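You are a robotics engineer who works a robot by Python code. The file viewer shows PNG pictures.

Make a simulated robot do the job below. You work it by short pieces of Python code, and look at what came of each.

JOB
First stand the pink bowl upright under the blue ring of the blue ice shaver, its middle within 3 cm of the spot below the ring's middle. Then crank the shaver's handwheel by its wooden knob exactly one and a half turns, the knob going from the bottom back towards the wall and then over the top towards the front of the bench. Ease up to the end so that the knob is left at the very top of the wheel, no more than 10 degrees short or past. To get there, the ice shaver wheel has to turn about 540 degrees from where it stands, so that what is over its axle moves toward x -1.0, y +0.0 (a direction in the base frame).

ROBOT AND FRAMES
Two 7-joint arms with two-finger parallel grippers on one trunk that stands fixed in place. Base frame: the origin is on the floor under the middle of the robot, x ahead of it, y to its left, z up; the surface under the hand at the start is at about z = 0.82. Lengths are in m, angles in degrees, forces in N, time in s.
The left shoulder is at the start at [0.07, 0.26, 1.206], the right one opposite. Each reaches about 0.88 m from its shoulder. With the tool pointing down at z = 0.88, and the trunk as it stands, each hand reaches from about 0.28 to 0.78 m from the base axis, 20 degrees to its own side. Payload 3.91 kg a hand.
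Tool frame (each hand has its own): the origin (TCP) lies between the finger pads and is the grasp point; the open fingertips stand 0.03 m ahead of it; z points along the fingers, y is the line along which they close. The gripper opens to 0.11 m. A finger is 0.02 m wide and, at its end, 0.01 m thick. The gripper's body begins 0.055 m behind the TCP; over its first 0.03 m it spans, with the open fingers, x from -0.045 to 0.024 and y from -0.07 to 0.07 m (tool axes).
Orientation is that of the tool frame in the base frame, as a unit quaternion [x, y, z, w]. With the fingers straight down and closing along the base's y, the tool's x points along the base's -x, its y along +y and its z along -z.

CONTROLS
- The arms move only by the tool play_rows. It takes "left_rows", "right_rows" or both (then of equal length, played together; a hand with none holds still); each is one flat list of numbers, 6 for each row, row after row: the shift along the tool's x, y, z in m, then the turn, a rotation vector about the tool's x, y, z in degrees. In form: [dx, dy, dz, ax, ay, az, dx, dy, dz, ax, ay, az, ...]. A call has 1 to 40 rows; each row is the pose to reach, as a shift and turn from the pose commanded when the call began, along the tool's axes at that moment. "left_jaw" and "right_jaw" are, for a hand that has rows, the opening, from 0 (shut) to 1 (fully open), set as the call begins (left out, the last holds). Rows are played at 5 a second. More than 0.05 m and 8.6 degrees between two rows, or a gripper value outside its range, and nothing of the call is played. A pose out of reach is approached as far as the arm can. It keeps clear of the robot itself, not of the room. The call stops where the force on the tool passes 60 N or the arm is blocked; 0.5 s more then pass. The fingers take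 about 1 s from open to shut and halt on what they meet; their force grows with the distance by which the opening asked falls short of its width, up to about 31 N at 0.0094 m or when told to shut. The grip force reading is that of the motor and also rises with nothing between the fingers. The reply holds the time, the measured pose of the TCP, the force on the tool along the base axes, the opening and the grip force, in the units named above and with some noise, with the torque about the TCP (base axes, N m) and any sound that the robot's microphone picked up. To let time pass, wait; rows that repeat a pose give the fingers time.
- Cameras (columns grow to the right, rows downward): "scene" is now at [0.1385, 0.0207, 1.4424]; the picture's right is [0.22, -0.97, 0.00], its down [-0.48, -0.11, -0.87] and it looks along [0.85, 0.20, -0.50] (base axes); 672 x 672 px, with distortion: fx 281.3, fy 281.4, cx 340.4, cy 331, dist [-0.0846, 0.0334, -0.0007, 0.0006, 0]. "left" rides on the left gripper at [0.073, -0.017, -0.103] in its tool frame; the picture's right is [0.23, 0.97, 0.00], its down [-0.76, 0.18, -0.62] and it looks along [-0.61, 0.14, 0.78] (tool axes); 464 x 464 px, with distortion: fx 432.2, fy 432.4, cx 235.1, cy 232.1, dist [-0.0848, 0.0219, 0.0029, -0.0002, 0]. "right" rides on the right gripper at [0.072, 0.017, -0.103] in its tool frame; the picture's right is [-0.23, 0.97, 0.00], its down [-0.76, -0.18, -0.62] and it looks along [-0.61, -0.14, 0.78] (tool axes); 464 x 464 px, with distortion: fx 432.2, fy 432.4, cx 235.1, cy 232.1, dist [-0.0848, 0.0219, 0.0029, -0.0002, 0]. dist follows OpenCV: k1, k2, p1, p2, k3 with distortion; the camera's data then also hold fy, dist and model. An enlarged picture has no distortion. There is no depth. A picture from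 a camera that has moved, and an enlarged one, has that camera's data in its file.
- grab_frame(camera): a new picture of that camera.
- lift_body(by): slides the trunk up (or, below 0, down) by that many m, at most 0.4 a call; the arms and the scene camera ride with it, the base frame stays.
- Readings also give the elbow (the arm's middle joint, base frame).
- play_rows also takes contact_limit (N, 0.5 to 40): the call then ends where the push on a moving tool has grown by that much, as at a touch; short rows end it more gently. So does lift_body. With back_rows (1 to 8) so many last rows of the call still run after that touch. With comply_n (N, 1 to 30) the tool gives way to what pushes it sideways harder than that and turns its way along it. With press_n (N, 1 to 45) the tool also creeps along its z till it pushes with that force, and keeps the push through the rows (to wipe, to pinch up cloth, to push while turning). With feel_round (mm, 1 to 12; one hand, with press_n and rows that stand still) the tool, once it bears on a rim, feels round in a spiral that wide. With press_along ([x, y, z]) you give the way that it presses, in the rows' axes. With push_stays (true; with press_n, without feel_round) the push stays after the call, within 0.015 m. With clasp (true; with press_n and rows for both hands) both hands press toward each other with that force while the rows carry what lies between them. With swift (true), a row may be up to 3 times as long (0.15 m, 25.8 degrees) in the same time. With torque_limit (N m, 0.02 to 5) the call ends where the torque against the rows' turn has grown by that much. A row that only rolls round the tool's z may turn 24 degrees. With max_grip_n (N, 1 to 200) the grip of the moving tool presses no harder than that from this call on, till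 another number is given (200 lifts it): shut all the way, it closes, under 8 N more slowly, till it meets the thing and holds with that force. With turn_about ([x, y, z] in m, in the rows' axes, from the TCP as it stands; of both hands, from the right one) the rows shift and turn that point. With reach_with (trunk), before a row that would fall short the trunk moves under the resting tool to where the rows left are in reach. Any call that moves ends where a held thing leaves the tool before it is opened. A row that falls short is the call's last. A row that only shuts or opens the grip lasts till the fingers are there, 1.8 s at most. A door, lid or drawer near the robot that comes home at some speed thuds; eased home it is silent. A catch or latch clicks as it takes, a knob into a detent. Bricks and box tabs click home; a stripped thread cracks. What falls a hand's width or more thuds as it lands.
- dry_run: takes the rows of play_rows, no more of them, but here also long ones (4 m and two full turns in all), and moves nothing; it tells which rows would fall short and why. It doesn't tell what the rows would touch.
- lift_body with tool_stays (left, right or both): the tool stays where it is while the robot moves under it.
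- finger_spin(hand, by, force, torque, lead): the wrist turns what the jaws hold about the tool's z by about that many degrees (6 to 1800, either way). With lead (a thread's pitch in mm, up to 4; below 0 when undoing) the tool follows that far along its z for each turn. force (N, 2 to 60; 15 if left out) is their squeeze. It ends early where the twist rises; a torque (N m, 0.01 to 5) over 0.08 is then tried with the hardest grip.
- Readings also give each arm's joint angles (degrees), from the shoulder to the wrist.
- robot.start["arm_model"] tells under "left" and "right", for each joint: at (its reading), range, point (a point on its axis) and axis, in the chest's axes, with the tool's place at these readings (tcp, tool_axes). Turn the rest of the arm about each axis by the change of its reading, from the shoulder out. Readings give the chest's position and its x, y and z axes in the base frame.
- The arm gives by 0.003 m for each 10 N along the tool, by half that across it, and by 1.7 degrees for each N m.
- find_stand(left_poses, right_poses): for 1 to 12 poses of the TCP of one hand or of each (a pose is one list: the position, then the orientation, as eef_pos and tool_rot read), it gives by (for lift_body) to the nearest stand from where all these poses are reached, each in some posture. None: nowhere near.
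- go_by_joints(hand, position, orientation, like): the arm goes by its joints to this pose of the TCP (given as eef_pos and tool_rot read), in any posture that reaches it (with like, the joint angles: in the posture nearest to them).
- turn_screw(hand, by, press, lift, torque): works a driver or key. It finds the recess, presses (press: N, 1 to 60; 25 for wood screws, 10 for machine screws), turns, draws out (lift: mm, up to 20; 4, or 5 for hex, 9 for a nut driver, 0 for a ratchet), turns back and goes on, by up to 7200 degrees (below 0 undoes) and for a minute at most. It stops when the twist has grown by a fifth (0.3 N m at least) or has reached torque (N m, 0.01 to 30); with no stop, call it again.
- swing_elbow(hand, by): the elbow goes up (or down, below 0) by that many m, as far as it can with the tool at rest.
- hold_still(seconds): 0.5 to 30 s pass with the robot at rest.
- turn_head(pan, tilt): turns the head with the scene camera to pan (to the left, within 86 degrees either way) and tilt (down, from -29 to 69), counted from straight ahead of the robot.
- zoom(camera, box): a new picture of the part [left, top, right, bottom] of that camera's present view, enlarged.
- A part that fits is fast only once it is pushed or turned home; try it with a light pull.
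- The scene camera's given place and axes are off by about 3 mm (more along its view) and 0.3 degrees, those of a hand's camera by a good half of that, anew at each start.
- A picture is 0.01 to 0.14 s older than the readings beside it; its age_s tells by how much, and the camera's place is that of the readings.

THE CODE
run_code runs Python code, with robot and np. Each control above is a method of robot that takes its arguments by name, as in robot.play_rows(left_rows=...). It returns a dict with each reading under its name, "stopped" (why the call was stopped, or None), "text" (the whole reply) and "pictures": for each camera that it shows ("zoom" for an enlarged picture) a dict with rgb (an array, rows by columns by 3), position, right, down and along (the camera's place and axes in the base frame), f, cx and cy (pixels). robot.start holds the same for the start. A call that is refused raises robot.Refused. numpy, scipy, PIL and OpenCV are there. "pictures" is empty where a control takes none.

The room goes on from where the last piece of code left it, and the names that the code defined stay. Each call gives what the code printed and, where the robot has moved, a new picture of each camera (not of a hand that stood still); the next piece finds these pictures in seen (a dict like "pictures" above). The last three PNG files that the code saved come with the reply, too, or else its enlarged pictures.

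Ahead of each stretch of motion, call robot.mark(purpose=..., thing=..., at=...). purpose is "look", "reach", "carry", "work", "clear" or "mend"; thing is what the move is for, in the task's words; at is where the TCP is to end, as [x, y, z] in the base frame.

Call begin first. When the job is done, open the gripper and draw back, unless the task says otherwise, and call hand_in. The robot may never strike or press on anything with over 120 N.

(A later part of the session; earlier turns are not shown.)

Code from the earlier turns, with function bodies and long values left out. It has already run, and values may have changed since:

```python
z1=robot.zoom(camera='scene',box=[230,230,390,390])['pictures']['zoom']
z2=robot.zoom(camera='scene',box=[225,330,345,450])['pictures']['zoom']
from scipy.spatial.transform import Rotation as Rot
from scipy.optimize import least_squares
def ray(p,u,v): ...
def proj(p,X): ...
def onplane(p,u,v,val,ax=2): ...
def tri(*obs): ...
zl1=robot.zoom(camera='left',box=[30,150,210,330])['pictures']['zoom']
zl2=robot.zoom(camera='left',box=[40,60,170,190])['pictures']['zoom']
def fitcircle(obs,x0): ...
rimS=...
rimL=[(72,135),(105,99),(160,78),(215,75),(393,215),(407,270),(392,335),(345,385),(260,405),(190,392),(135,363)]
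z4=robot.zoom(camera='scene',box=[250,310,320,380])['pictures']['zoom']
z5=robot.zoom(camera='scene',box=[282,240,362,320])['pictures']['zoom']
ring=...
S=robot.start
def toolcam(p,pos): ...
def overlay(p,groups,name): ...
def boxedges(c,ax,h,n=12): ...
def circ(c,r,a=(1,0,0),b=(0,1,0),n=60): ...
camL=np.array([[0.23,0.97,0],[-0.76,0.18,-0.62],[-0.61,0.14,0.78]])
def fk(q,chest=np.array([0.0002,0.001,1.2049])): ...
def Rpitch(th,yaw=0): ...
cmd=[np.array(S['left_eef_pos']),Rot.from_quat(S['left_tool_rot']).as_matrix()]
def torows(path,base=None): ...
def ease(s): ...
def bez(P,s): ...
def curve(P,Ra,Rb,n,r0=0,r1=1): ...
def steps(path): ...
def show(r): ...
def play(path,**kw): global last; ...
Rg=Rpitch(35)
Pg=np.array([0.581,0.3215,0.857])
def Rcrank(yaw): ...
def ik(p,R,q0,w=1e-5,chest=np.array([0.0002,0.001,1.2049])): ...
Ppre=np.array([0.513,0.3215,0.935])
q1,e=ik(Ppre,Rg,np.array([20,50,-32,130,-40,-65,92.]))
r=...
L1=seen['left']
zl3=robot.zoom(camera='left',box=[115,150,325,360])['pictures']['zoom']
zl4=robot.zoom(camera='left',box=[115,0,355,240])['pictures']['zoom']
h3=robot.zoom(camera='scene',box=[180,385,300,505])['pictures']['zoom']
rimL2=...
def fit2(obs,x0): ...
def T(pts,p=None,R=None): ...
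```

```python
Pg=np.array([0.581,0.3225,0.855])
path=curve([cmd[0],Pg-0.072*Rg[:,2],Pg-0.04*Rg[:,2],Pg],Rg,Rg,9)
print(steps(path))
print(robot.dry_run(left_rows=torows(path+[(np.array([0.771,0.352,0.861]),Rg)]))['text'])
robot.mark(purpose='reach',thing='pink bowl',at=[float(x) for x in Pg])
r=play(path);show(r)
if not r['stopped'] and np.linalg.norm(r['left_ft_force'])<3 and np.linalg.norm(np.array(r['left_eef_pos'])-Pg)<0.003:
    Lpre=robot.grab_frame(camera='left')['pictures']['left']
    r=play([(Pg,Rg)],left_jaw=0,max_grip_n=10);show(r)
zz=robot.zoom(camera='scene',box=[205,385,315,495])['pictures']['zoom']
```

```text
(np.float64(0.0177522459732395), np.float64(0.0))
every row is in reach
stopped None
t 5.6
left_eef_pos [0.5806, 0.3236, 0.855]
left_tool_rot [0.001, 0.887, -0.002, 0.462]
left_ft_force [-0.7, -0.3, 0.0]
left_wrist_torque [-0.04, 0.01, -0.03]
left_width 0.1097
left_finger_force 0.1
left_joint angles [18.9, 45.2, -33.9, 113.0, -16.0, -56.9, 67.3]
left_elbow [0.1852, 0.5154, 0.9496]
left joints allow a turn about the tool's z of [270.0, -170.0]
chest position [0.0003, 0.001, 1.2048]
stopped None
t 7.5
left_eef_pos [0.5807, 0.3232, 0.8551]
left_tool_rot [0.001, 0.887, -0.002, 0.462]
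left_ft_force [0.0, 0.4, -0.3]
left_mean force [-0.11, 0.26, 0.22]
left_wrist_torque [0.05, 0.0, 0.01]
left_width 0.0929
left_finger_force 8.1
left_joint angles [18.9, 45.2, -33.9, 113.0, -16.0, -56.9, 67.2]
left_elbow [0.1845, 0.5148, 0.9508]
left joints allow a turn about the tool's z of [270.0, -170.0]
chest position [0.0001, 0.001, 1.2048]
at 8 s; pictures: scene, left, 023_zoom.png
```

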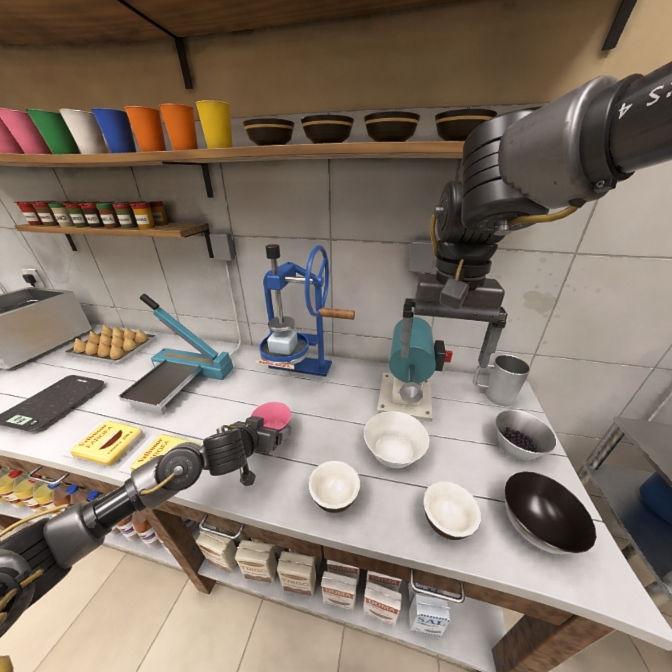

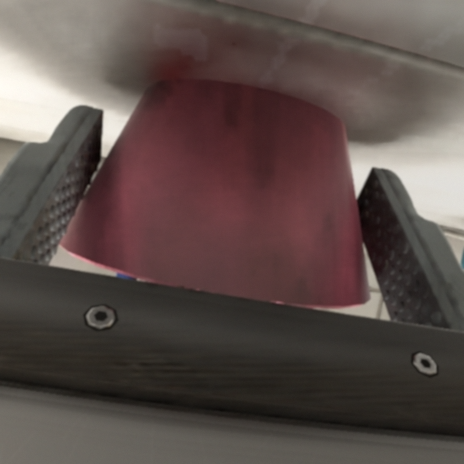

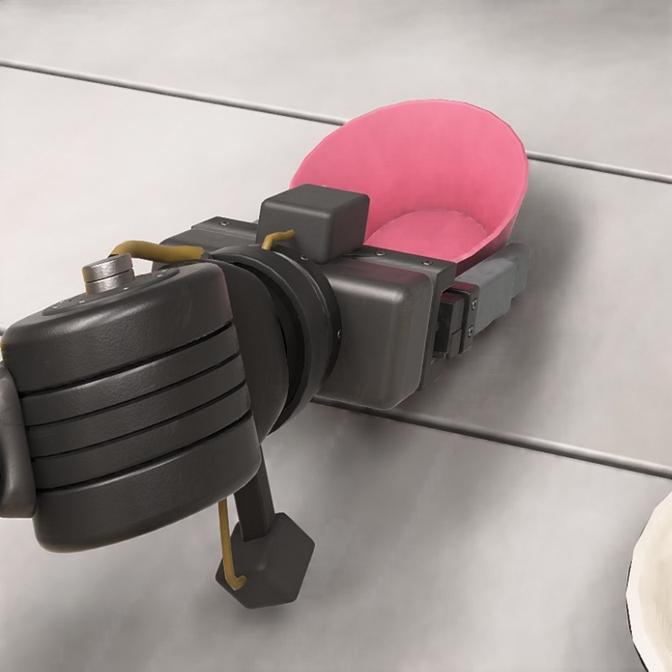

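```python
Pp=np.array([0.771,0.352,0.859])
path=curve([Pg,Pg+[0.0,0,0.028],[0.66,0.345,0.885],[0.73,0.352,0.862],Pp],Rg,Rg,14)
print(steps(path));print(np.array([p for p,_ in path]))
overlay(seen['left'],[(circ([0.608,0.323,0.8765],0.0543),'lime'),(circ([0.608,0.323,0.821],0.035),'yellow')],'o1.png')
robot.mark(purpose='carry',thing='pink bowl',at=[0.771,0.352,0.855])
r=play(path);show(r)
zz=robot.zoom(camera='scene',box=[225,320,335,430])['pictures']['zoom']
```

```text
(np.float64(0.027994408496667043), np.float64(0.0))
[[0.5811 0.3225 0.8564]
 [0.5821 0.3228 0.8602]
 [0.5862 0.3239 0.8654]
 [0.5955 0.3263 0.8706]
 [0.6114 0.3302 0.8746]
 [0.6335 0.335  0.8762]
 [0.6597 0.3402 0.8752]
 [0.6872 0.3447 0.8722]
 [0.7129 0.3482 0.8682]
 [0.7346 0.3503 0.8644]
 [0.7512 0.3515 0.8615]
 [0.7625 0.3519 0.8599]
 [0.7689 0.352  0.8592]
 [0.771  0.352  0.859 ]]
stopped None
t 10.7
left_eef_pos [0.7723, 0.3529, 0.859]
left_tool_rot [0.001, 0.887, -0.003, 0.462]
left_ft_force [-0.7, 0.3, 0.0]
left_wrist_torque [0.0, 0.02, 0.01]
left_width 0.0929
left_finger_force 8.2
left_joint angles [44.3, 30.8, -36.4, 67.9, -22.1, -37.7, 57.6]
left_elbow [0.3239, 0.4368, 0.9849]
left joints allow a turn about the tool's z of [310.0, -330.0]
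chest position [0.0003, 0.0011, 1.2054]
at 11 s; pictures: scene, left, o1.png
```

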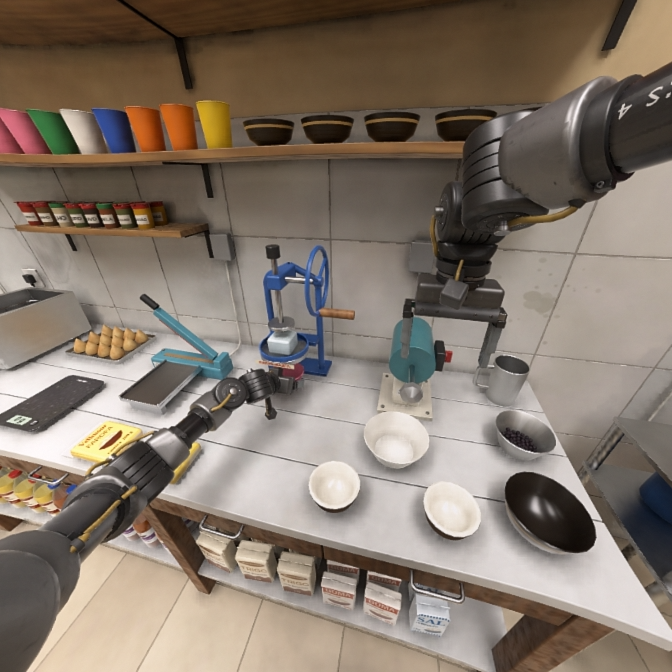

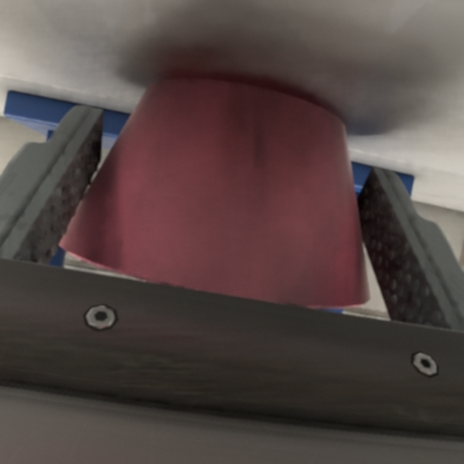

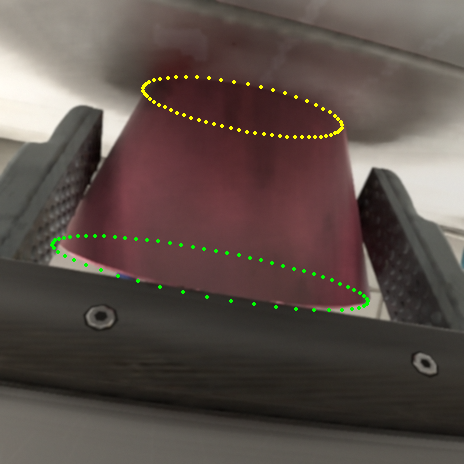

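```python
Ps=np.array([0.771,0.352,0.8548])
r=play([(Pp+(Ps-Pp)*s,Rg) for s in(0.6,1)]);print(r['left_eef_pos'],r['left_ft_force'],r['stopped'])
robot.mark(purpose='clear',thing='pink bowl',at=[float(x) for x in Ps])
r=play([(Ps,Rg)],left_jaw=1);show(r)
zz=robot.zoom(camera='scene',box=[225,320,335,430])['pictures']['zoom']
Rc=Rcrank(12)
Pk0=np.array([0.705,0.148,1.110])
path=curve([Ps,[0.60,0.352,0.862],[0.56,0.30,0.97],[0.60,0.13,1.11],Pk0],Rg,Rc,26,0.2,0.98)
print(steps(path))
for p,R in path:print(p,R[:,2])
test=path+[(np.array([0.798+0.085*np.sin(a),0.167,1.195-0.085*np.cos(a)]),Rc) for a in np.radians(np.arange(0,541,45))]
print(robot.dry_run(left_rows=torows(test))['text'])
```

```text
[0.7725, 0.3511, 0.8553] [0.0, 1.0, 0.6] None
stopped None
t 11.9
left_eef_pos [0.7716, 0.3513, 0.855]
left_tool_rot [0.001, 0.887, -0.002, 0.462]
left_ft_force [-0.5, -0.4, -0.5]
left_mean force [0.23, 0.15, 0.44]
left_wrist_torque [-0.01, -0.03, -0.01]
left_width 0.1097
left_finger_force 0.0
left_joint angles [44.0, 30.5, -36.7, 67.3, -21.2, -37.1, 57.1]
left_elbow [0.322, 0.4335, 0.981]
left joints allow a turn about the tool's z of [310.0, -330.0]
chest position [0.0004, 0.0011, 1.2053]
(np.float64(0.030202434774311736), np.float64(7.669589155738475))
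[0.7685 0.352  0.8549] [ 0.8192  0.     -0.5736]
[0.7612 0.3519 0.8553] [ 0.8192  0.     -0.5736]
[0.7496 0.3517 0.8564] [ 0.8192  0.     -0.5736]
[0.7344 0.3509 0.8584] [ 0.8192  0.     -0.5736]
[0.7165 0.3494 0.8619] [ 0.8192  0.     -0.5736]
[0.697  0.3466 0.8674] [ 0.8206 -0.0012 -0.5716]
[0.6771 0.3422 0.8754] [ 0.8262 -0.006  -0.5633]
[0.658  0.3356 0.8862] [ 0.836  -0.0137 -0.5485]
[0.6405 0.3265 0.9   ] [ 0.8495 -0.0233 -0.527 ]
[0.6257 0.3147 0.9167] [ 0.8661 -0.0332 -0.4987]
[0.6141 0.3001 0.9359] [ 0.885  -0.0416 -0.4638]
[0.6062 0.2831 0.9572] [ 0.905  -0.0467 -0.4228]
[0.6022 0.2642 0.9795] [ 0.9251 -0.0469 -0.3769]
[0.6022 0.2443 1.0022] [ 0.9439 -0.041  -0.3275]
[0.6057 0.2242 1.0242] [ 0.9605 -0.0283 -0.2767]
[0.6125 0.2051 1.0445] [ 0.974  -0.009  -0.2266]
[0.6219 0.188  1.0625] [ 0.9837  0.016  -0.1791]
[0.6332 0.1735 1.0775] [ 0.9897  0.0453 -0.1362]
[0.6456 0.1623 1.0894] [ 0.9921  0.0769 -0.0989]
[0.6585 0.1544 1.0981] [ 0.9918  0.1086 -0.068 ]
[0.6709 0.1496 1.1039] [ 0.9894  0.1385 -0.0435]
[0.6822 0.1474 1.1074] [ 0.986   0.1645 -0.0252]
[0.6918 0.1468 1.1091] [ 0.9826  0.1853 -0.0123]
[0.699  0.1472 1.1098] [ 0.9798  0.1997 -0.0043]
[0.7035 0.1478 1.11  ] [ 0.9783  0.207  -0.0004]
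[0.705 0.148 1.11 ] [ 0.9781  0.2079 -0.    ]
every row is in reach
at 12 s; pictures: scene, left, 030_zoom.png
```

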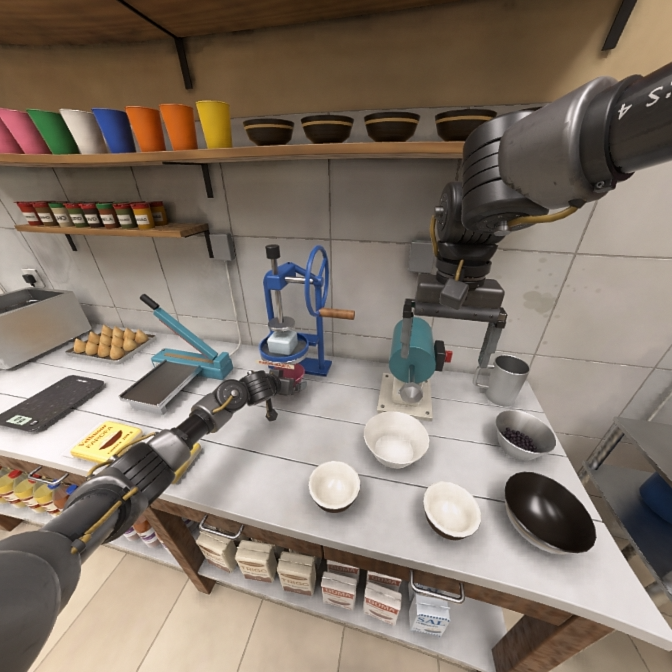

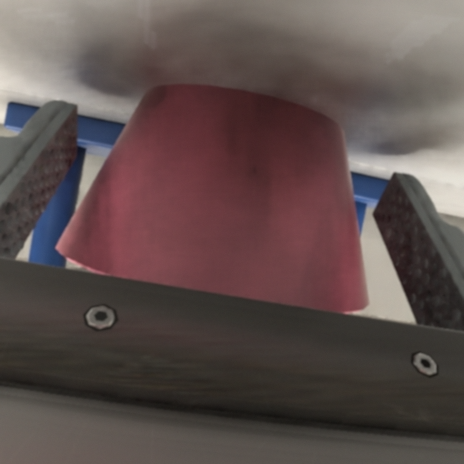

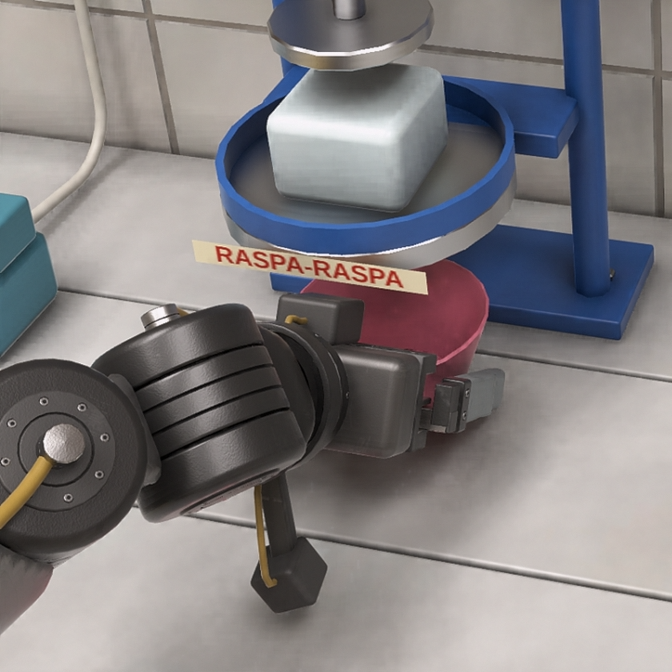

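```python
robot.mark(purpose='reach',thing='wooden knob of the handwheel',at=[0.798,0.167,1.11])
r=play(path);show(r)
k1=robot.zoom(camera='left',box=[0,0,464,464])['pictures']['zoom']
zb=robot.zoom(camera='scene',box=[235,320,335,420])['pictures']['zoom']
```

```text
stopped None
t 17.5
left_eef_pos [0.7059, 0.1479, 1.1121]
left_tool_rot [-0.548, 0.446, -0.446, 0.549]
left_ft_force [-1.3, -0.2, 0.7]
left_wrist_torque [-0.01, 0.0, 0.0]
left_width 0.1097
left_finger_force 0.0
left_joint angles [38.5, -6.6, -32.5, 98.5, 57.5, -40.4, 64.2]
left_elbow [0.3247, 0.2012, 0.9281]
left joints allow a turn about the tool's z of [260.0, -40.0]
chest position [0.0001, -0.001, 1.2052]
at 18 s; pictures: scene, left, 034_zoom.png, 035_zoom.png
```

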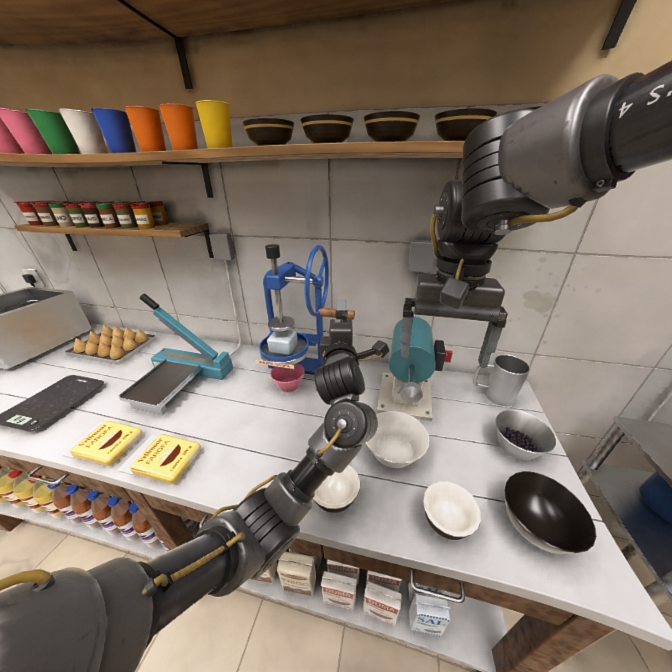

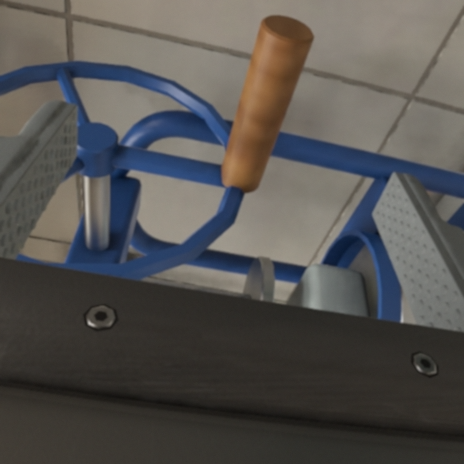

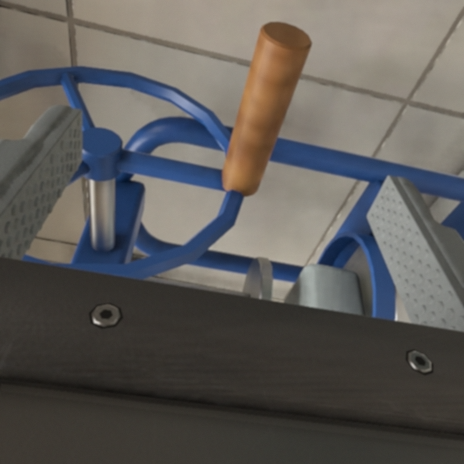

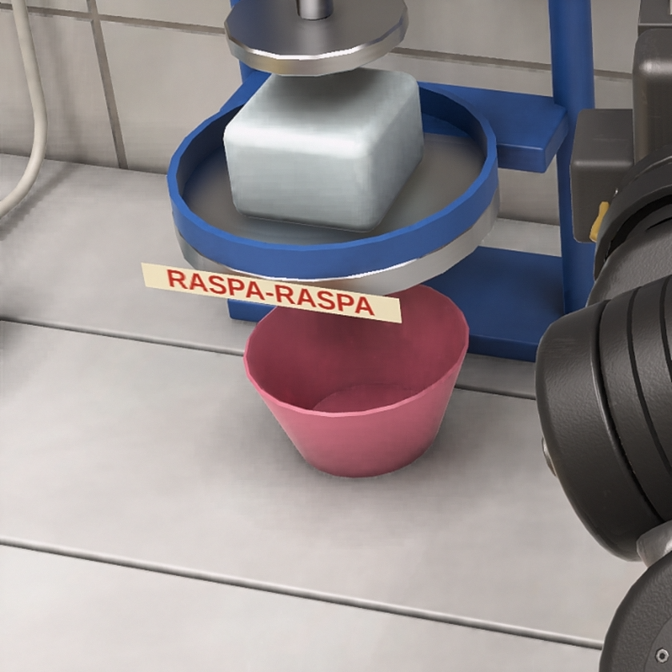

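```python
rimB=[(245,355),(252,383),(280,406),(330,416),(380,411),(425,391),(455,362),(469,330),(455,303),(425,286),(255,325),(275,306)]
print('bowl',least_squares(lambda q:[np.hypot(*(onplane(zb,u,v,0.8765)[:2]-q[:2]))-q[2] for u,v in rimB],[0.8,0.35,0.05]).x)
print('bowl at start',least_squares(lambda q:[np.hypot(*(onplane(z2,u,v,0.8765)[:2]-q[:2]))-q[2] for u,v in rimS],[0.6,0.32,0.05]).x)
print('ring',least_squares(lambda q:[np.hypot(*(onplane(z4,u,v,0.988)[:2]-q[:2]))-q[2] for u,v in ring],[0.8,0.35,0.05]).x)
print('knob end',tri((z5,606,630),(k1,286.5,35)))
print('hub face',tri((z5,342,353),(k1,101,141)))
print('axle at box',tri((z5,43,333),(k1,103,245)))
k2=robot.zoom(camera='left',box=[170,0,370,200])['pictures']['zoom']
k3=robot.zoom(camera='left',box=[0,50,240,290])['pictures']['zoom']
k4=robot.zoom(camera='scene',box=[285,270,425,410])['pictures']['zoom']
```

```text
bowl [0.8055 0.3513 0.0545]
bowl at start [0.614  0.3202 0.0544]
ring [0.7994 0.3486 0.0743]
knob end (array([0.8298, 0.1421, 1.0927]), [0.0018, 0.0018])
hub face (array([0.8238, 0.2293, 1.1847]), [0.0019, 0.0019])
axle at box (array([0.8181, 0.3293, 1.1847]), [0.0024, 0.0024])
at 18 s; pictures: 037_zoom.png, 038_zoom.png, 039_zoom.png
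```

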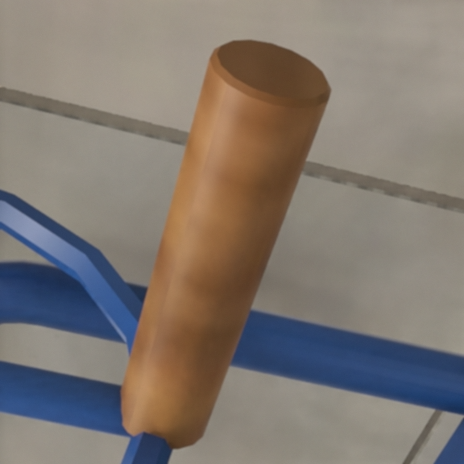

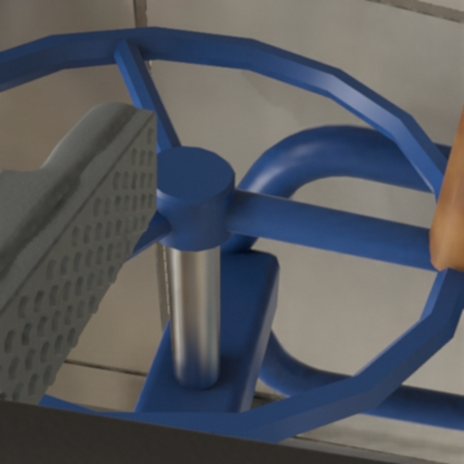

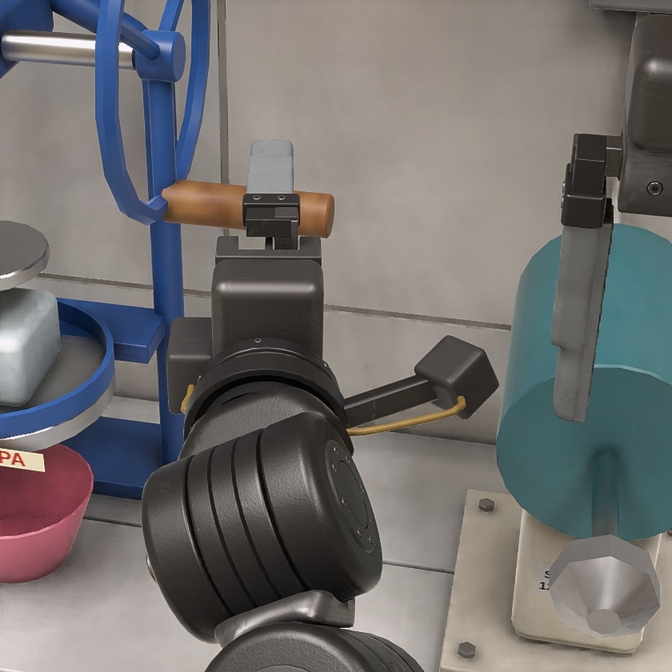

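```python
k5=robot.zoom(camera='scene',box=[312,275,368,331])['pictures']['zoom']
k6=robot.zoom(camera='left',box=[230,165,420,355])['pictures']['zoom']
k7=robot.zoom(camera='scene',box=[310,220,430,340])['pictures']['zoom']
for p in(z5,k5,k1):print({a:b for a,b in p.items() if a!='rgb'})
```

```text
{'position': array([0.1385, 0.0207, 1.4424]), 'right': array([ 0.2249, -0.9744,  0.0001]), 'down': array([-0.4828, -0.1116, -0.8686]), 'along': array([ 0.8463,  0.1953, -0.4955]), 'f': 2333.8, 'cx': 490.9, 'cy': 763.1, 'age_s': 0.019}
{'position': array([0.1384, 0.0202, 1.4418]), 'right': array([ 0.2245, -0.9745, -0.0001]), 'down': array([-0.4828, -0.1111, -0.8686]), 'along': array([ 0.8465,  0.1951, -0.4954]), 'f': 3365.1, 'cx': 341.0, 'cy': 671.9, 'age_s': 0.021}
{'position': array([0.6192, 0.0552, 1.1276]), 'right': array([ 0.049 , -0.2203, -0.9742]), 'down': array([-0.7654,  0.6183, -0.1784]), 'along': array([ 0.6416,  0.7545, -0.1383]), 'f': 411.2, 'cx': 235.0, 'cy': 233.7, 'age_s': 0.041}
at 18 s; pictures: 040_zoom.png, 041_zoom.png, 042_zoom.png
```

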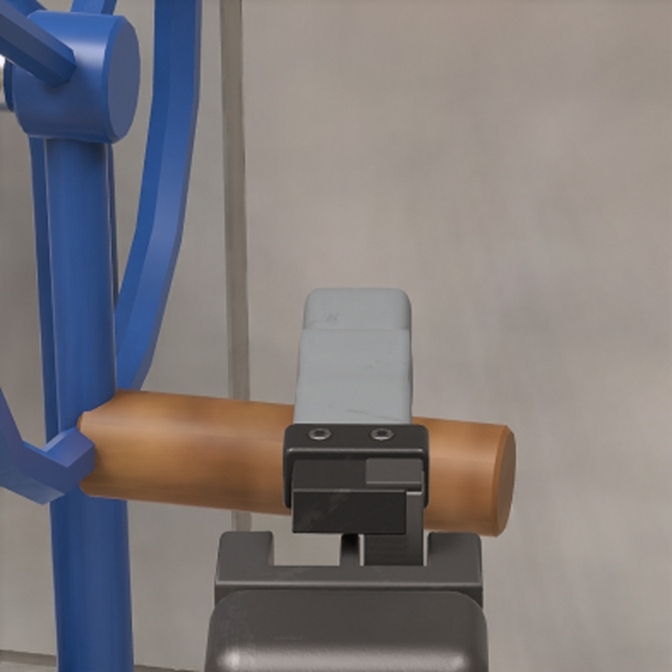

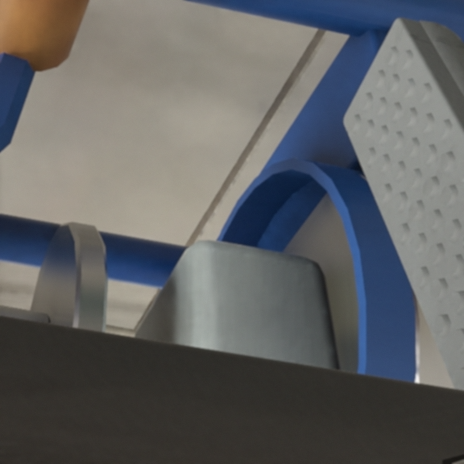

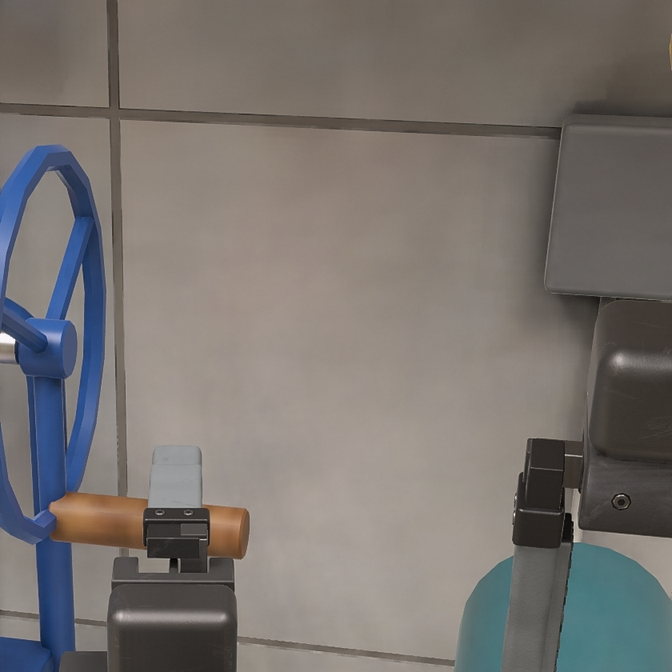

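```python
def adj(p,d):
    q=dict(p);M=np.c_[p['right'],p['down'],p['along']]
    q['position']=np.array(p['position'])+M@d[:3];M2=M@Rot.from_rotvec(d[3:]).as_matrix()
    q['right'],q['down'],q['along']=M2.T;return q
def isS(p):return p['position'][2]>1.4
pts={'TL':[(z2,179,163),(zl1,339,330),(zl3,414,257)],'BL':[(z2,183,185),(zl1,341,310),(zl3,420,222)],'TR':[(z2,393,193),(zl1,48,283),(zl3,88,199)],'BR':[(z2,394,213),(zl1,58,263),(zl3,95,164)],
'FL':[(z2,253,208),(zl1,421,339),(zl4,415,253)],'FR':[(z2,569,254),(zl4,56,173)],
'knob':[(z5,606,630),(k5,506,481),(k2,271,69)],'hub':[(z5,342,353),(k5,124,78),(k3,193,173)],
'w1':[(k7,114,114),(k1,70,20)],'w2':[(z1,433,428),(k1,406,102)]}
pn=np.array(last['left_eef_pos']);Rn=Rot.from_quat(last['left_tool_rot']).as_matrix()
known=[(k5,358,288,T([0,-0.063,0.029],pn,Rn),0.0015),(k6,397,18,T([0.01,0.055,0.03],pn,Rn),0.0015),(k6,343,121,T([-0.01,0.055,0.03],pn,Rn),0.0015),(k3,156,110,T([0.01,-0.055,0.03],pn,Rn),0.0015),(k3,156,213,T([-0.01,-0.055,0.03],pn,Rn),0.0015),
(h3,568,243,T([0,-0.061,0.03],Ppre,Rg),0.002)]
circs={'ring':([(z4,ring),(k6,[(219,238),(240,200),(270,168),(295,160),(325,172),(347,210),(362,270),(367,330),(366,372)]),(zl3,[(58,215),(100,237),(160,253),(230,268),(300,279),(360,284),(395,278)])],[0.803,0.351,0.985,0.075]),
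'bowl':([(z2,rimS),(zl2,rimL),(zl4,rimL2)],[0.61,0.322,0.8765,0.0543])}
def perp(p,u,v,X):
    return (proj(p,X)[0]-[u,v])/p['f']*((X-p['position'])@p['along'])
def polydist(uv,a):
    b=np.roll(uv,-1,0)-uv;t=np.clip(((a-uv)*b).sum(1)/(b*b).sum(1),0,1);e=a-uv-t[:,None]*b;n=np.linalg.norm(e,axis=1);i=n.argmin()
    return n[i]*np.sign(b[i,0]*e[i,1]-b[i,1]*e[i,0])
def BA(x):
    ds,dl=x[:6],x[6:12];A=lambda p:adj(p,ds if isS(p) else dl)
    out=list(ds/[.003,.003,.005,.005,.005,.005])+list(dl/[.0017,.0017,.003,.003,.003,.003]);i=12
    for n,o in pts.items():
        for p,u,v in o:out+=list(perp(A(p),u,v,x[i:i+3])/0.0008)
        i+=3
    for p,u,v,X,s in known:out+=list(perp(A(p),u,v,X)/s)
    for n,(o,_) in circs.items():
        C=circ(x[i:i+3],x[i+3],n=90)
        for p,ps in o:
            uv=proj(A(p),C);d=np.linalg.norm(x[i:i+3]-p['position'])
            out+=[polydist(uv,np.array(a))/p['f']*d/0.0015 for a in ps]
        i+=4
    return out
x0=np.r_[np.zeros(12),np.concatenate([tri(*o)[0] for o in pts.values()]),np.concatenate([c[1] for c in circs.values()])]
ba=least_squares(BA,x0);x=ba.x;sd=np.sqrt(np.diag(np.linalg.inv(ba.jac.T@ba.jac)))
print('ds',x[:6],'dl',x[6:12],'max',np.abs(ba.fun).max());i=12
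for n in pts:print(n,x[i:i+3],sd[i:i+3]);i+=3
for n in circs:print(n,x[i:i+4],sd[i:i+4]);i+=4
ds,dl=x[:6].copy(),x[6:12].copy();A=lambda p:adj(p,ds if isS(p) else dl)
```

```text
ds [-0.0008  0.0016 -0.0043 -0.0034  0.0001  0.0064] dl [-0.0008 -0.0007 -0.0005 -0.0014 -0.0039  0.0008] max 1.4919140078023678
TL [0.7204 0.4094 0.97  ] [0.0011 0.0007 0.0008]
BL [0.7201 0.4088 0.9569] [0.0011 0.0007 0.0008]
TR [0.7206 0.2897 0.9697] [0.0011 0.0007 0.0008]
BR [0.7202 0.2899 0.9573] [0.0011 0.0007 0.0008]
FL [0.8668 0.4577 0.8228] [0.0017 0.0009 0.0013]
FR [0.8659 0.2406 0.8232] [0.0021 0.0009 0.0013]
knob [0.8174 0.1383 1.0952] [0.003  0.0011 0.0012]
hub [0.8189 0.2265 1.1845] [0.0017 0.0011 0.0007]
w1 [0.997  0.2486 1.2578] [0.0027 0.0014 0.0009]
w2 [0.9942 0.2481 0.9287] [0.0056 0.0024 0.0033]
ring [0.7963 0.3493 0.9857 0.0745] [0.001  0.0008 0.0006 0.0005]
bowl [0.6077 0.3208 0.8766 0.0544] [0.0009 0.0006 0.0007 0.0003]
at 18 s; pictures: none, as the robot has not moved
```

```python
print('bowl',least_squares(lambda q:[np.hypot(*(onplane(A(zb),u,v,0.8766)[:2]-q[:2]))-q[2] for u,v in rimB],[0.8,0.35,0.05]).x)
print('teal face',tri((A(k4),607,455),(S['pictures']['right'],312,260)))
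C=np.array([0.818,0.175,1.1848]);Rw=0.0897
ex,ez=(1,0,0),(0,0,1)
g=[(circ([C[0],0.2395,C[2]],Rw,ex,ez),'yellow'),(circ([C[0],0.2265,C[2]],0.016,ex,ez,24),'lime'),(circ([C[0],0.139,C[2]-Rw],0.0125,ex,ez,24),'lime'),(circ([C[0],0.238,C[2]-Rw],0.0125,ex,ez,24),'lime'),(circ([C[0],0.328,C[2]],0.009,ex,ez,24),'red')]
overlay(A(k1),g,'o1.png');overlay(A(z5),g,'o2.png')
def K(a):
    a=np.radians(a);return C+Rw*np.array([np.sin(a),0,-np.cos(a)])
print(robot.dry_run(left_rows=torows([(K(a),Rc) for a in np.arange(0,541,15)]))['text'])
```

```text
bowl [0.7984 0.351  0.0543]
teal face (array([ 0.7478, -0.0313,  0.9999]), [0.0017, 0.0017])
every row is in reach
at 18 s; pictures: scene, o1.png, o2.png
```

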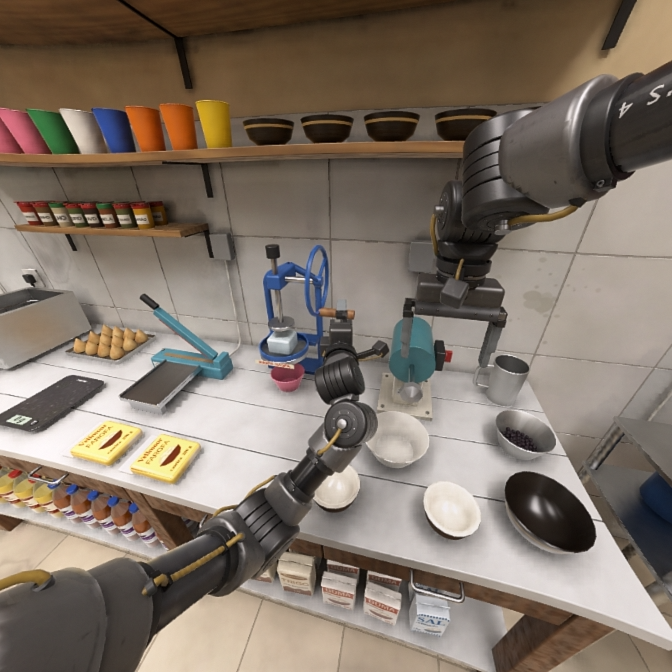

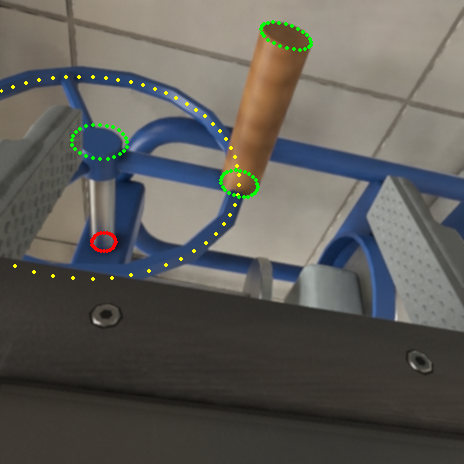

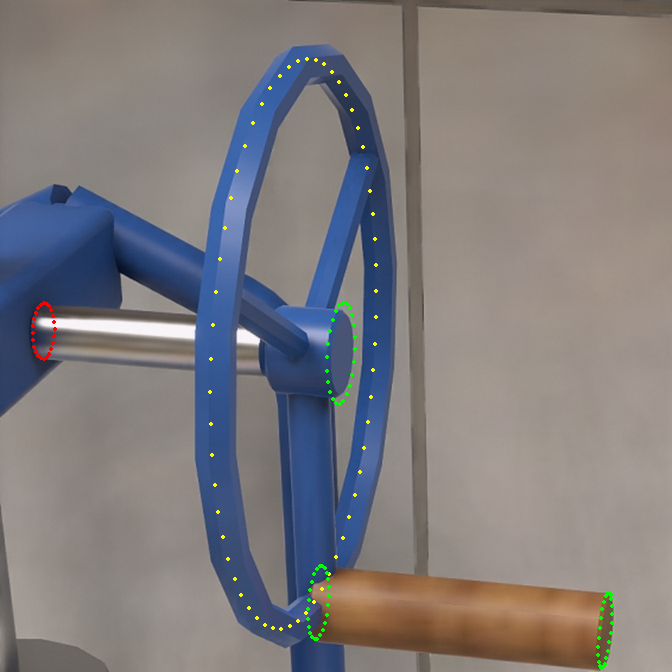

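```python
Rw=0.09;C=np.array([0.818,0.175,1.185])
path=curve([cmd[0],K(0)-0.06*Rc[:,2],K(0)],Rc,Rc,8)
robot.mark(purpose='reach',thing='wooden knob of the handwheel',at=[float(v) for v in K(0)])
r=play(path,left_jaw=0.55,max_grip_n=20);print(r['left_eef_pos'],r['left_ft_force'],r['stopped'])
Lk=robot.grab_frame(camera='left')['pictures']['left']
overlay(A(Lk),g+[(circ(K(0),0.0125,ex,ez,24),'cyan')],'o1.png')
if not r['stopped'] and np.linalg.norm(r['left_ft_force'])<3:
    r=play([(K(0),Rc)],left_jaw=0,max_grip_n=20);show(r)
```

```text
[0.8207, 0.1756, 1.0948] [-0.1, 0.3, -0.3] None
stopped None
t 21.3
left_eef_pos [0.8205, 0.1755, 1.0953]
left_tool_rot [-0.55, 0.444, -0.444, 0.551]
left_ft_force [-0.3, 0.0, 0.0]
left_mean force [-0.04, 0.16, 0.23]
left_wrist_torque [-0.11, 0.12, -0.05]
left_width 0.026
left_finger_force 18.8
left_joint angles [48.6, -5.0, -24.5, 70.7, 37.2, -30.9, 86.3]
left_elbow [0.3716, 0.2145, 0.9763]
left joints allow a turn about the tool's z of [360.0, -60.0]
chest position [0.0001, -0.0009, 1.2053]
at 21 s; pictures: scene, left, o1.png
```

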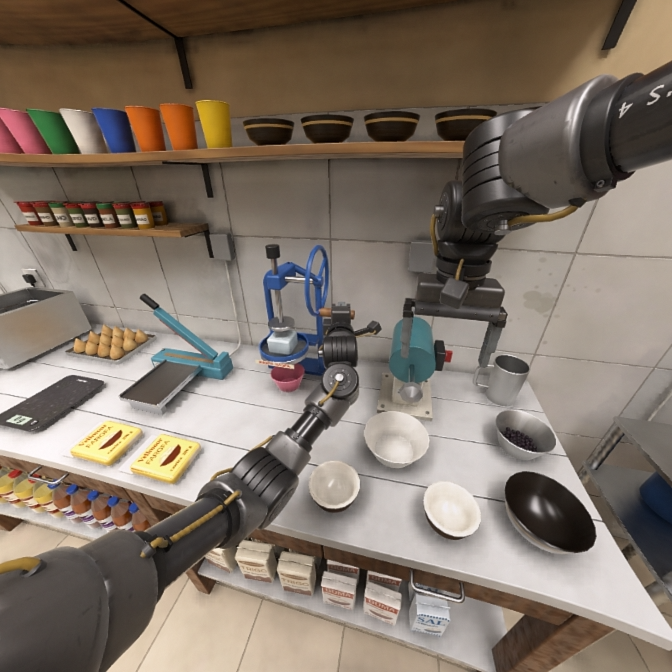

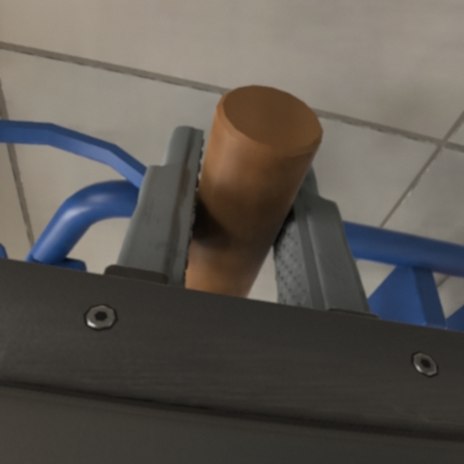

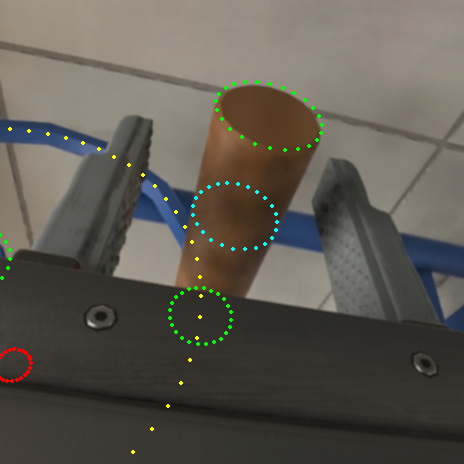

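```python
def arc(a0,a1,n,up=3,down=3):
    w=np.ones(n)
    for i in range(up):w[i]*=(i+0.7)/(up+0.7)
    for i in range(down):w[n-1-i]*=(i+0.5)/(down+0.5)
    a=a0+(a1-a0)*np.cumsum(w)/w.sum();print(np.round(a,1))
    return [(K(x),Rc) for x in a]
robot.mark(purpose='work',thing="ice shaver's handwheel, by its wooden knob",at=[float(v) for v in K(540)])
r=play(arc(0,90,11,3,2));print(r['text'])
w1=robot.zoom(camera='scene',box=[250,230,410,390])['pictures']['zoom']
```

```text
[ 2.1  7.1 15.2 26.2 37.2 48.2 59.2 70.2 81.2 87.8 90. ]
t: 23.9
left_eef_pos: [0.9125, 0.1745, 1.1812]
left_tool_rot: [-0.55, 0.444, -0.445, 0.55]
left_ft_force: [7.6, -0.8, -4.9]
left_wrist_torque: [-0.1, -0.12, 0.07]
left_width: 0.026
left_finger_force: 18.7
left_joint angles: [71.7, -9.6, -17.0, 35.5, 28.0, -20.7, 93.9]
left_elbow: [0.4307, 0.1889, 1.1153]
right_eef_pos: [0.5257, -0.0582, 1.2103]
right_tool_rot: [-0.001, 1.0, 0.0, -0.002]
right_ft_force: [-1.1, -0.2, 0.1]
right_wrist_torque: [0.03, 0.02, 0.0]
right_width: 0.1098
right_finger_force: 0.1
right_joint angles: [148.8, -5.0, -143.0, 88.2, -30.5, 60.0, -172.4]
right_elbow: [0.2852, -0.21, 1.5134]
left joints allow a turn about the tool's z of: [360.0, -120.0]
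trunk travel left (down, up): [-0.716, 0.224]
chest position: [0.0025, 0.0007, 1.2053]
chest axes: [[1.0, 0.0, -0.0026], [0.0, 1.0, 0.0], [0.0026, 0.0, 1.0]]
head pan, tilt: [13.0, 29.7]
at 24 s; pictures: scene, left, 050_zoom.png
```

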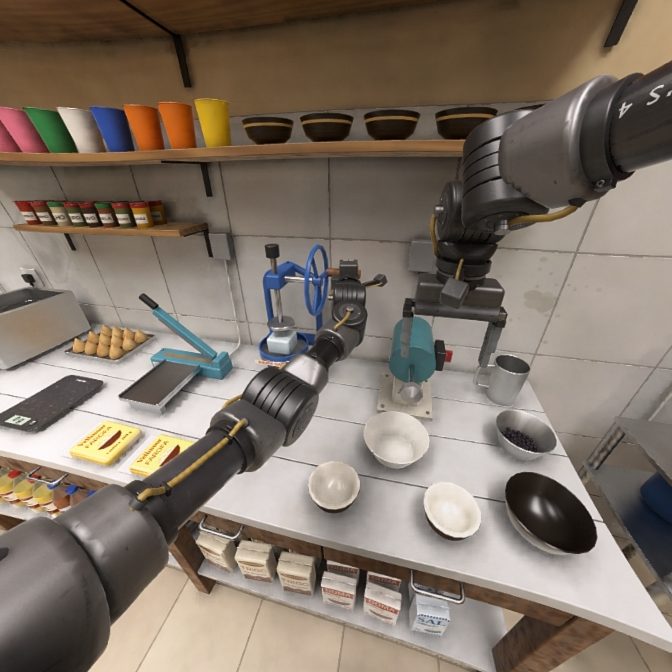

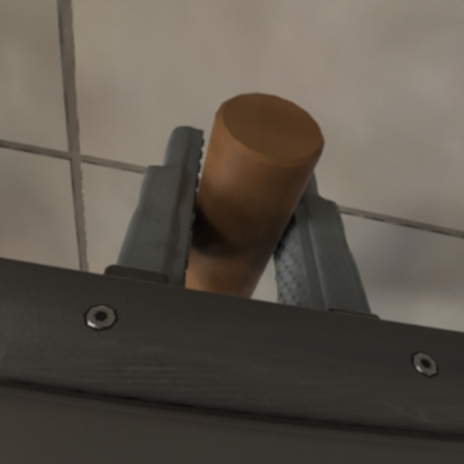

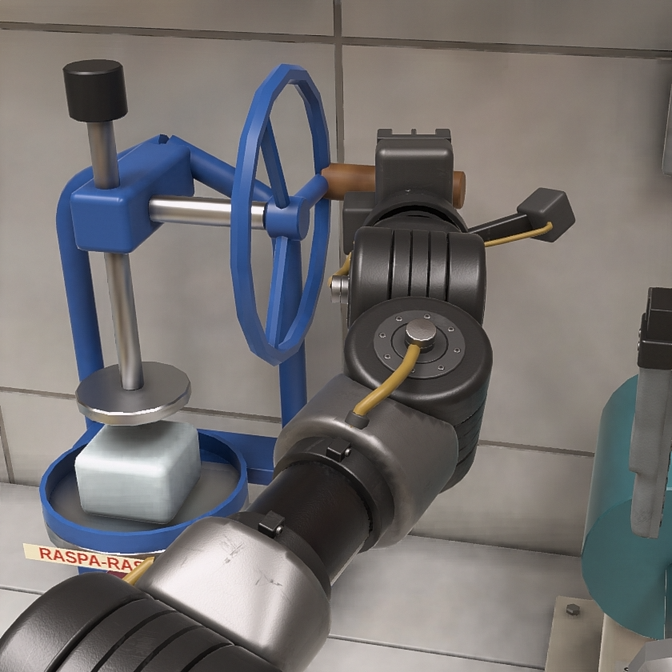

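```python
r=play(arc(90,360,27,2,2),left_jaw=0,max_grip_n=30);print(r['text'])
w2=robot.zoom(camera='scene',box=[245,235,415,405])['pictures']['zoom']
```

```text
[ 92.8  99.7 110.7 121.6 132.5 143.5 154.4 165.3 176.3 187.2 198.1 209.1
 220.  231.  241.9 252.8 263.8 274.7 285.6 296.6 307.5 318.4 329.4 340.3
 351.3 357.8 360. ]
t: 29.7
left_eef_pos: [0.8142, 0.1741, 1.0963]
left_tool_rot: [-0.547, 0.44, -0.448, 0.553]
left_ft_force: [-6.5, 1.9, -2.0]
left_wrist_torque: [0.0, -0.36, -0.01]
left_width: 0.0257
left_finger_force: 30.2
left_joint angles: [49.4, -1.1, -32.3, 71.4, 40.1, -33.8, 92.4]
left_elbow: [0.3777, 0.236, 0.9787]
right_eef_pos: [0.5225, -0.058, 1.2122]
right_tool_rot: [-0.001, 1.0, -0.001, 0.001]
right_ft_force: [-0.3, 0.5, -0.6]
right_wrist_torque: [0.0, 0.02, 0.01]
right_width: 0.1098
right_finger_force: 0.0
right_joint angles: [148.8, -4.9, -143.1, 88.3, -30.5, 59.9, -172.4]
right_elbow: [0.2839, -0.21, 1.5153]
left joints allow a turn about the tool's z of: [360.0, -80.0]
trunk travel left (down, up): [-0.716, 0.224]
chest position: [-0.0006, 0.0008, 1.2066]
chest axes: [[1.0, 0.0002, 0.0009], [-0.0002, 1.0, -0.0005], [-0.0009, 0.0005, 1.0]]
head pan, tilt: [13.0, 29.7]
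at 30 s; pictures: scene, right, left, 053_zoom.png
```

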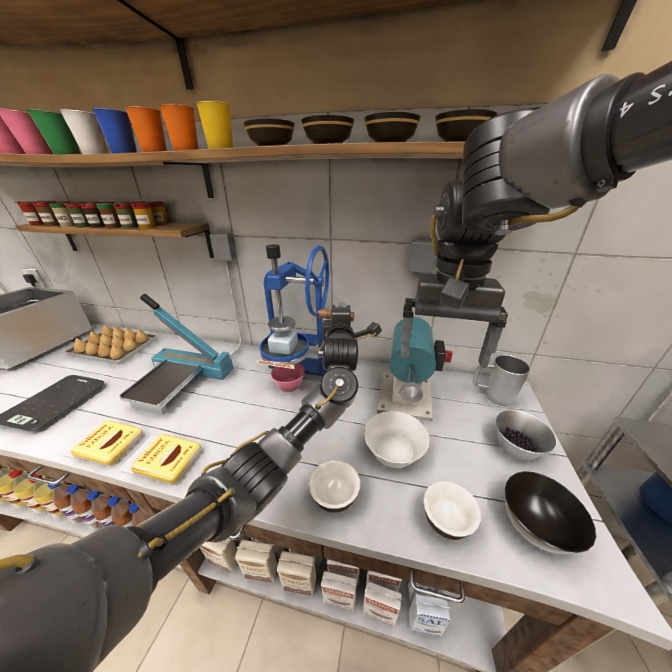

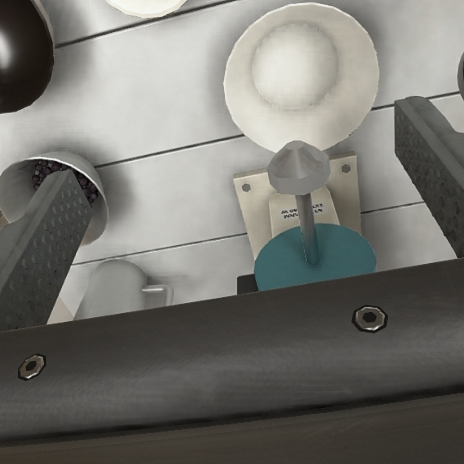

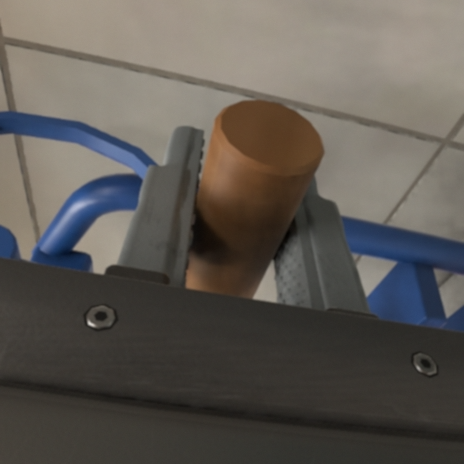

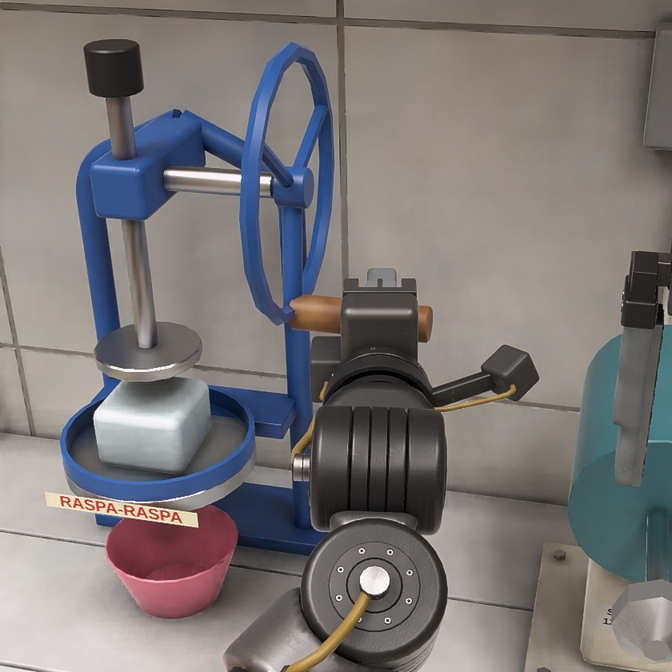

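```python
def kang(p,u,v):
    X=onplane(A(p),u,v,0.1383,1);return X,np.degrees(np.arctan2(X[0]-0.818,1.185-X[2]))
print(kang(Lk,269,116),kang(seen['left'],269,131))
r=play(arc(360,539.5,21,2,7));print(r['text'])
w3=robot.zoom(camera='scene',box=[255,215,395,355])['pictures']['zoom']
```

```text
(array([0.8158, 0.1383, 1.0956]), np.float64(-1.4126113740937303)) (array([0.8053, 0.1383, 1.0976]), np.float64(-8.286767516391055))
[362.9 369.9 381.  392.1 403.2 414.3 425.4 436.5 447.7 458.8 469.9 481.
 492.1 503.2 512.8 521.  527.6 532.8 536.5 538.8 539.5]
t: 34.3
left_eef_pos: [0.8226, 0.175, 1.2747]
left_tool_rot: [-0.547, 0.44, -0.449, 0.553]
left_ft_force: [7.4, -0.8, -3.1]
left_wrist_torque: [-0.06, -0.44, -0.04]
left_width: 0.0257
left_finger_force: 30.8
left_joint angles: [67.3, -1.1, -31.9, 72.4, 40.2, -51.8, 87.8]
left_elbow: [0.4297, 0.2386, 1.0806]
right_eef_pos: [0.5259, -0.0584, 1.2098]
right_tool_rot: [-0.002, 1.0, -0.001, -0.001]
right_ft_force: [0.4, 0.9, -0.8]
right_wrist_torque: [0.03, 0.01, 0.01]
right_width: 0.1098
right_finger_force: 0.0
right_joint angles: [148.8, -4.9, -143.0, 88.2, -30.4, 60.0, -172.4]
right_elbow: [0.2862, -0.2098, 1.5118]
left joints allow a turn about the tool's z of: [360.0, -90.0]
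trunk travel left (down, up): [-0.716, 0.224]
chest position: [0.0021, 0.0004, 1.2048]
chest axes: [[1.0, -0.0001, -0.0024], [0.0001, 1.0, -0.0001], [0.0024, 0.0001, 1.0]]
head pan, tilt: [13.0, 29.7]
at 34 s; pictures: scene, right, left, 056_zoom.png
```

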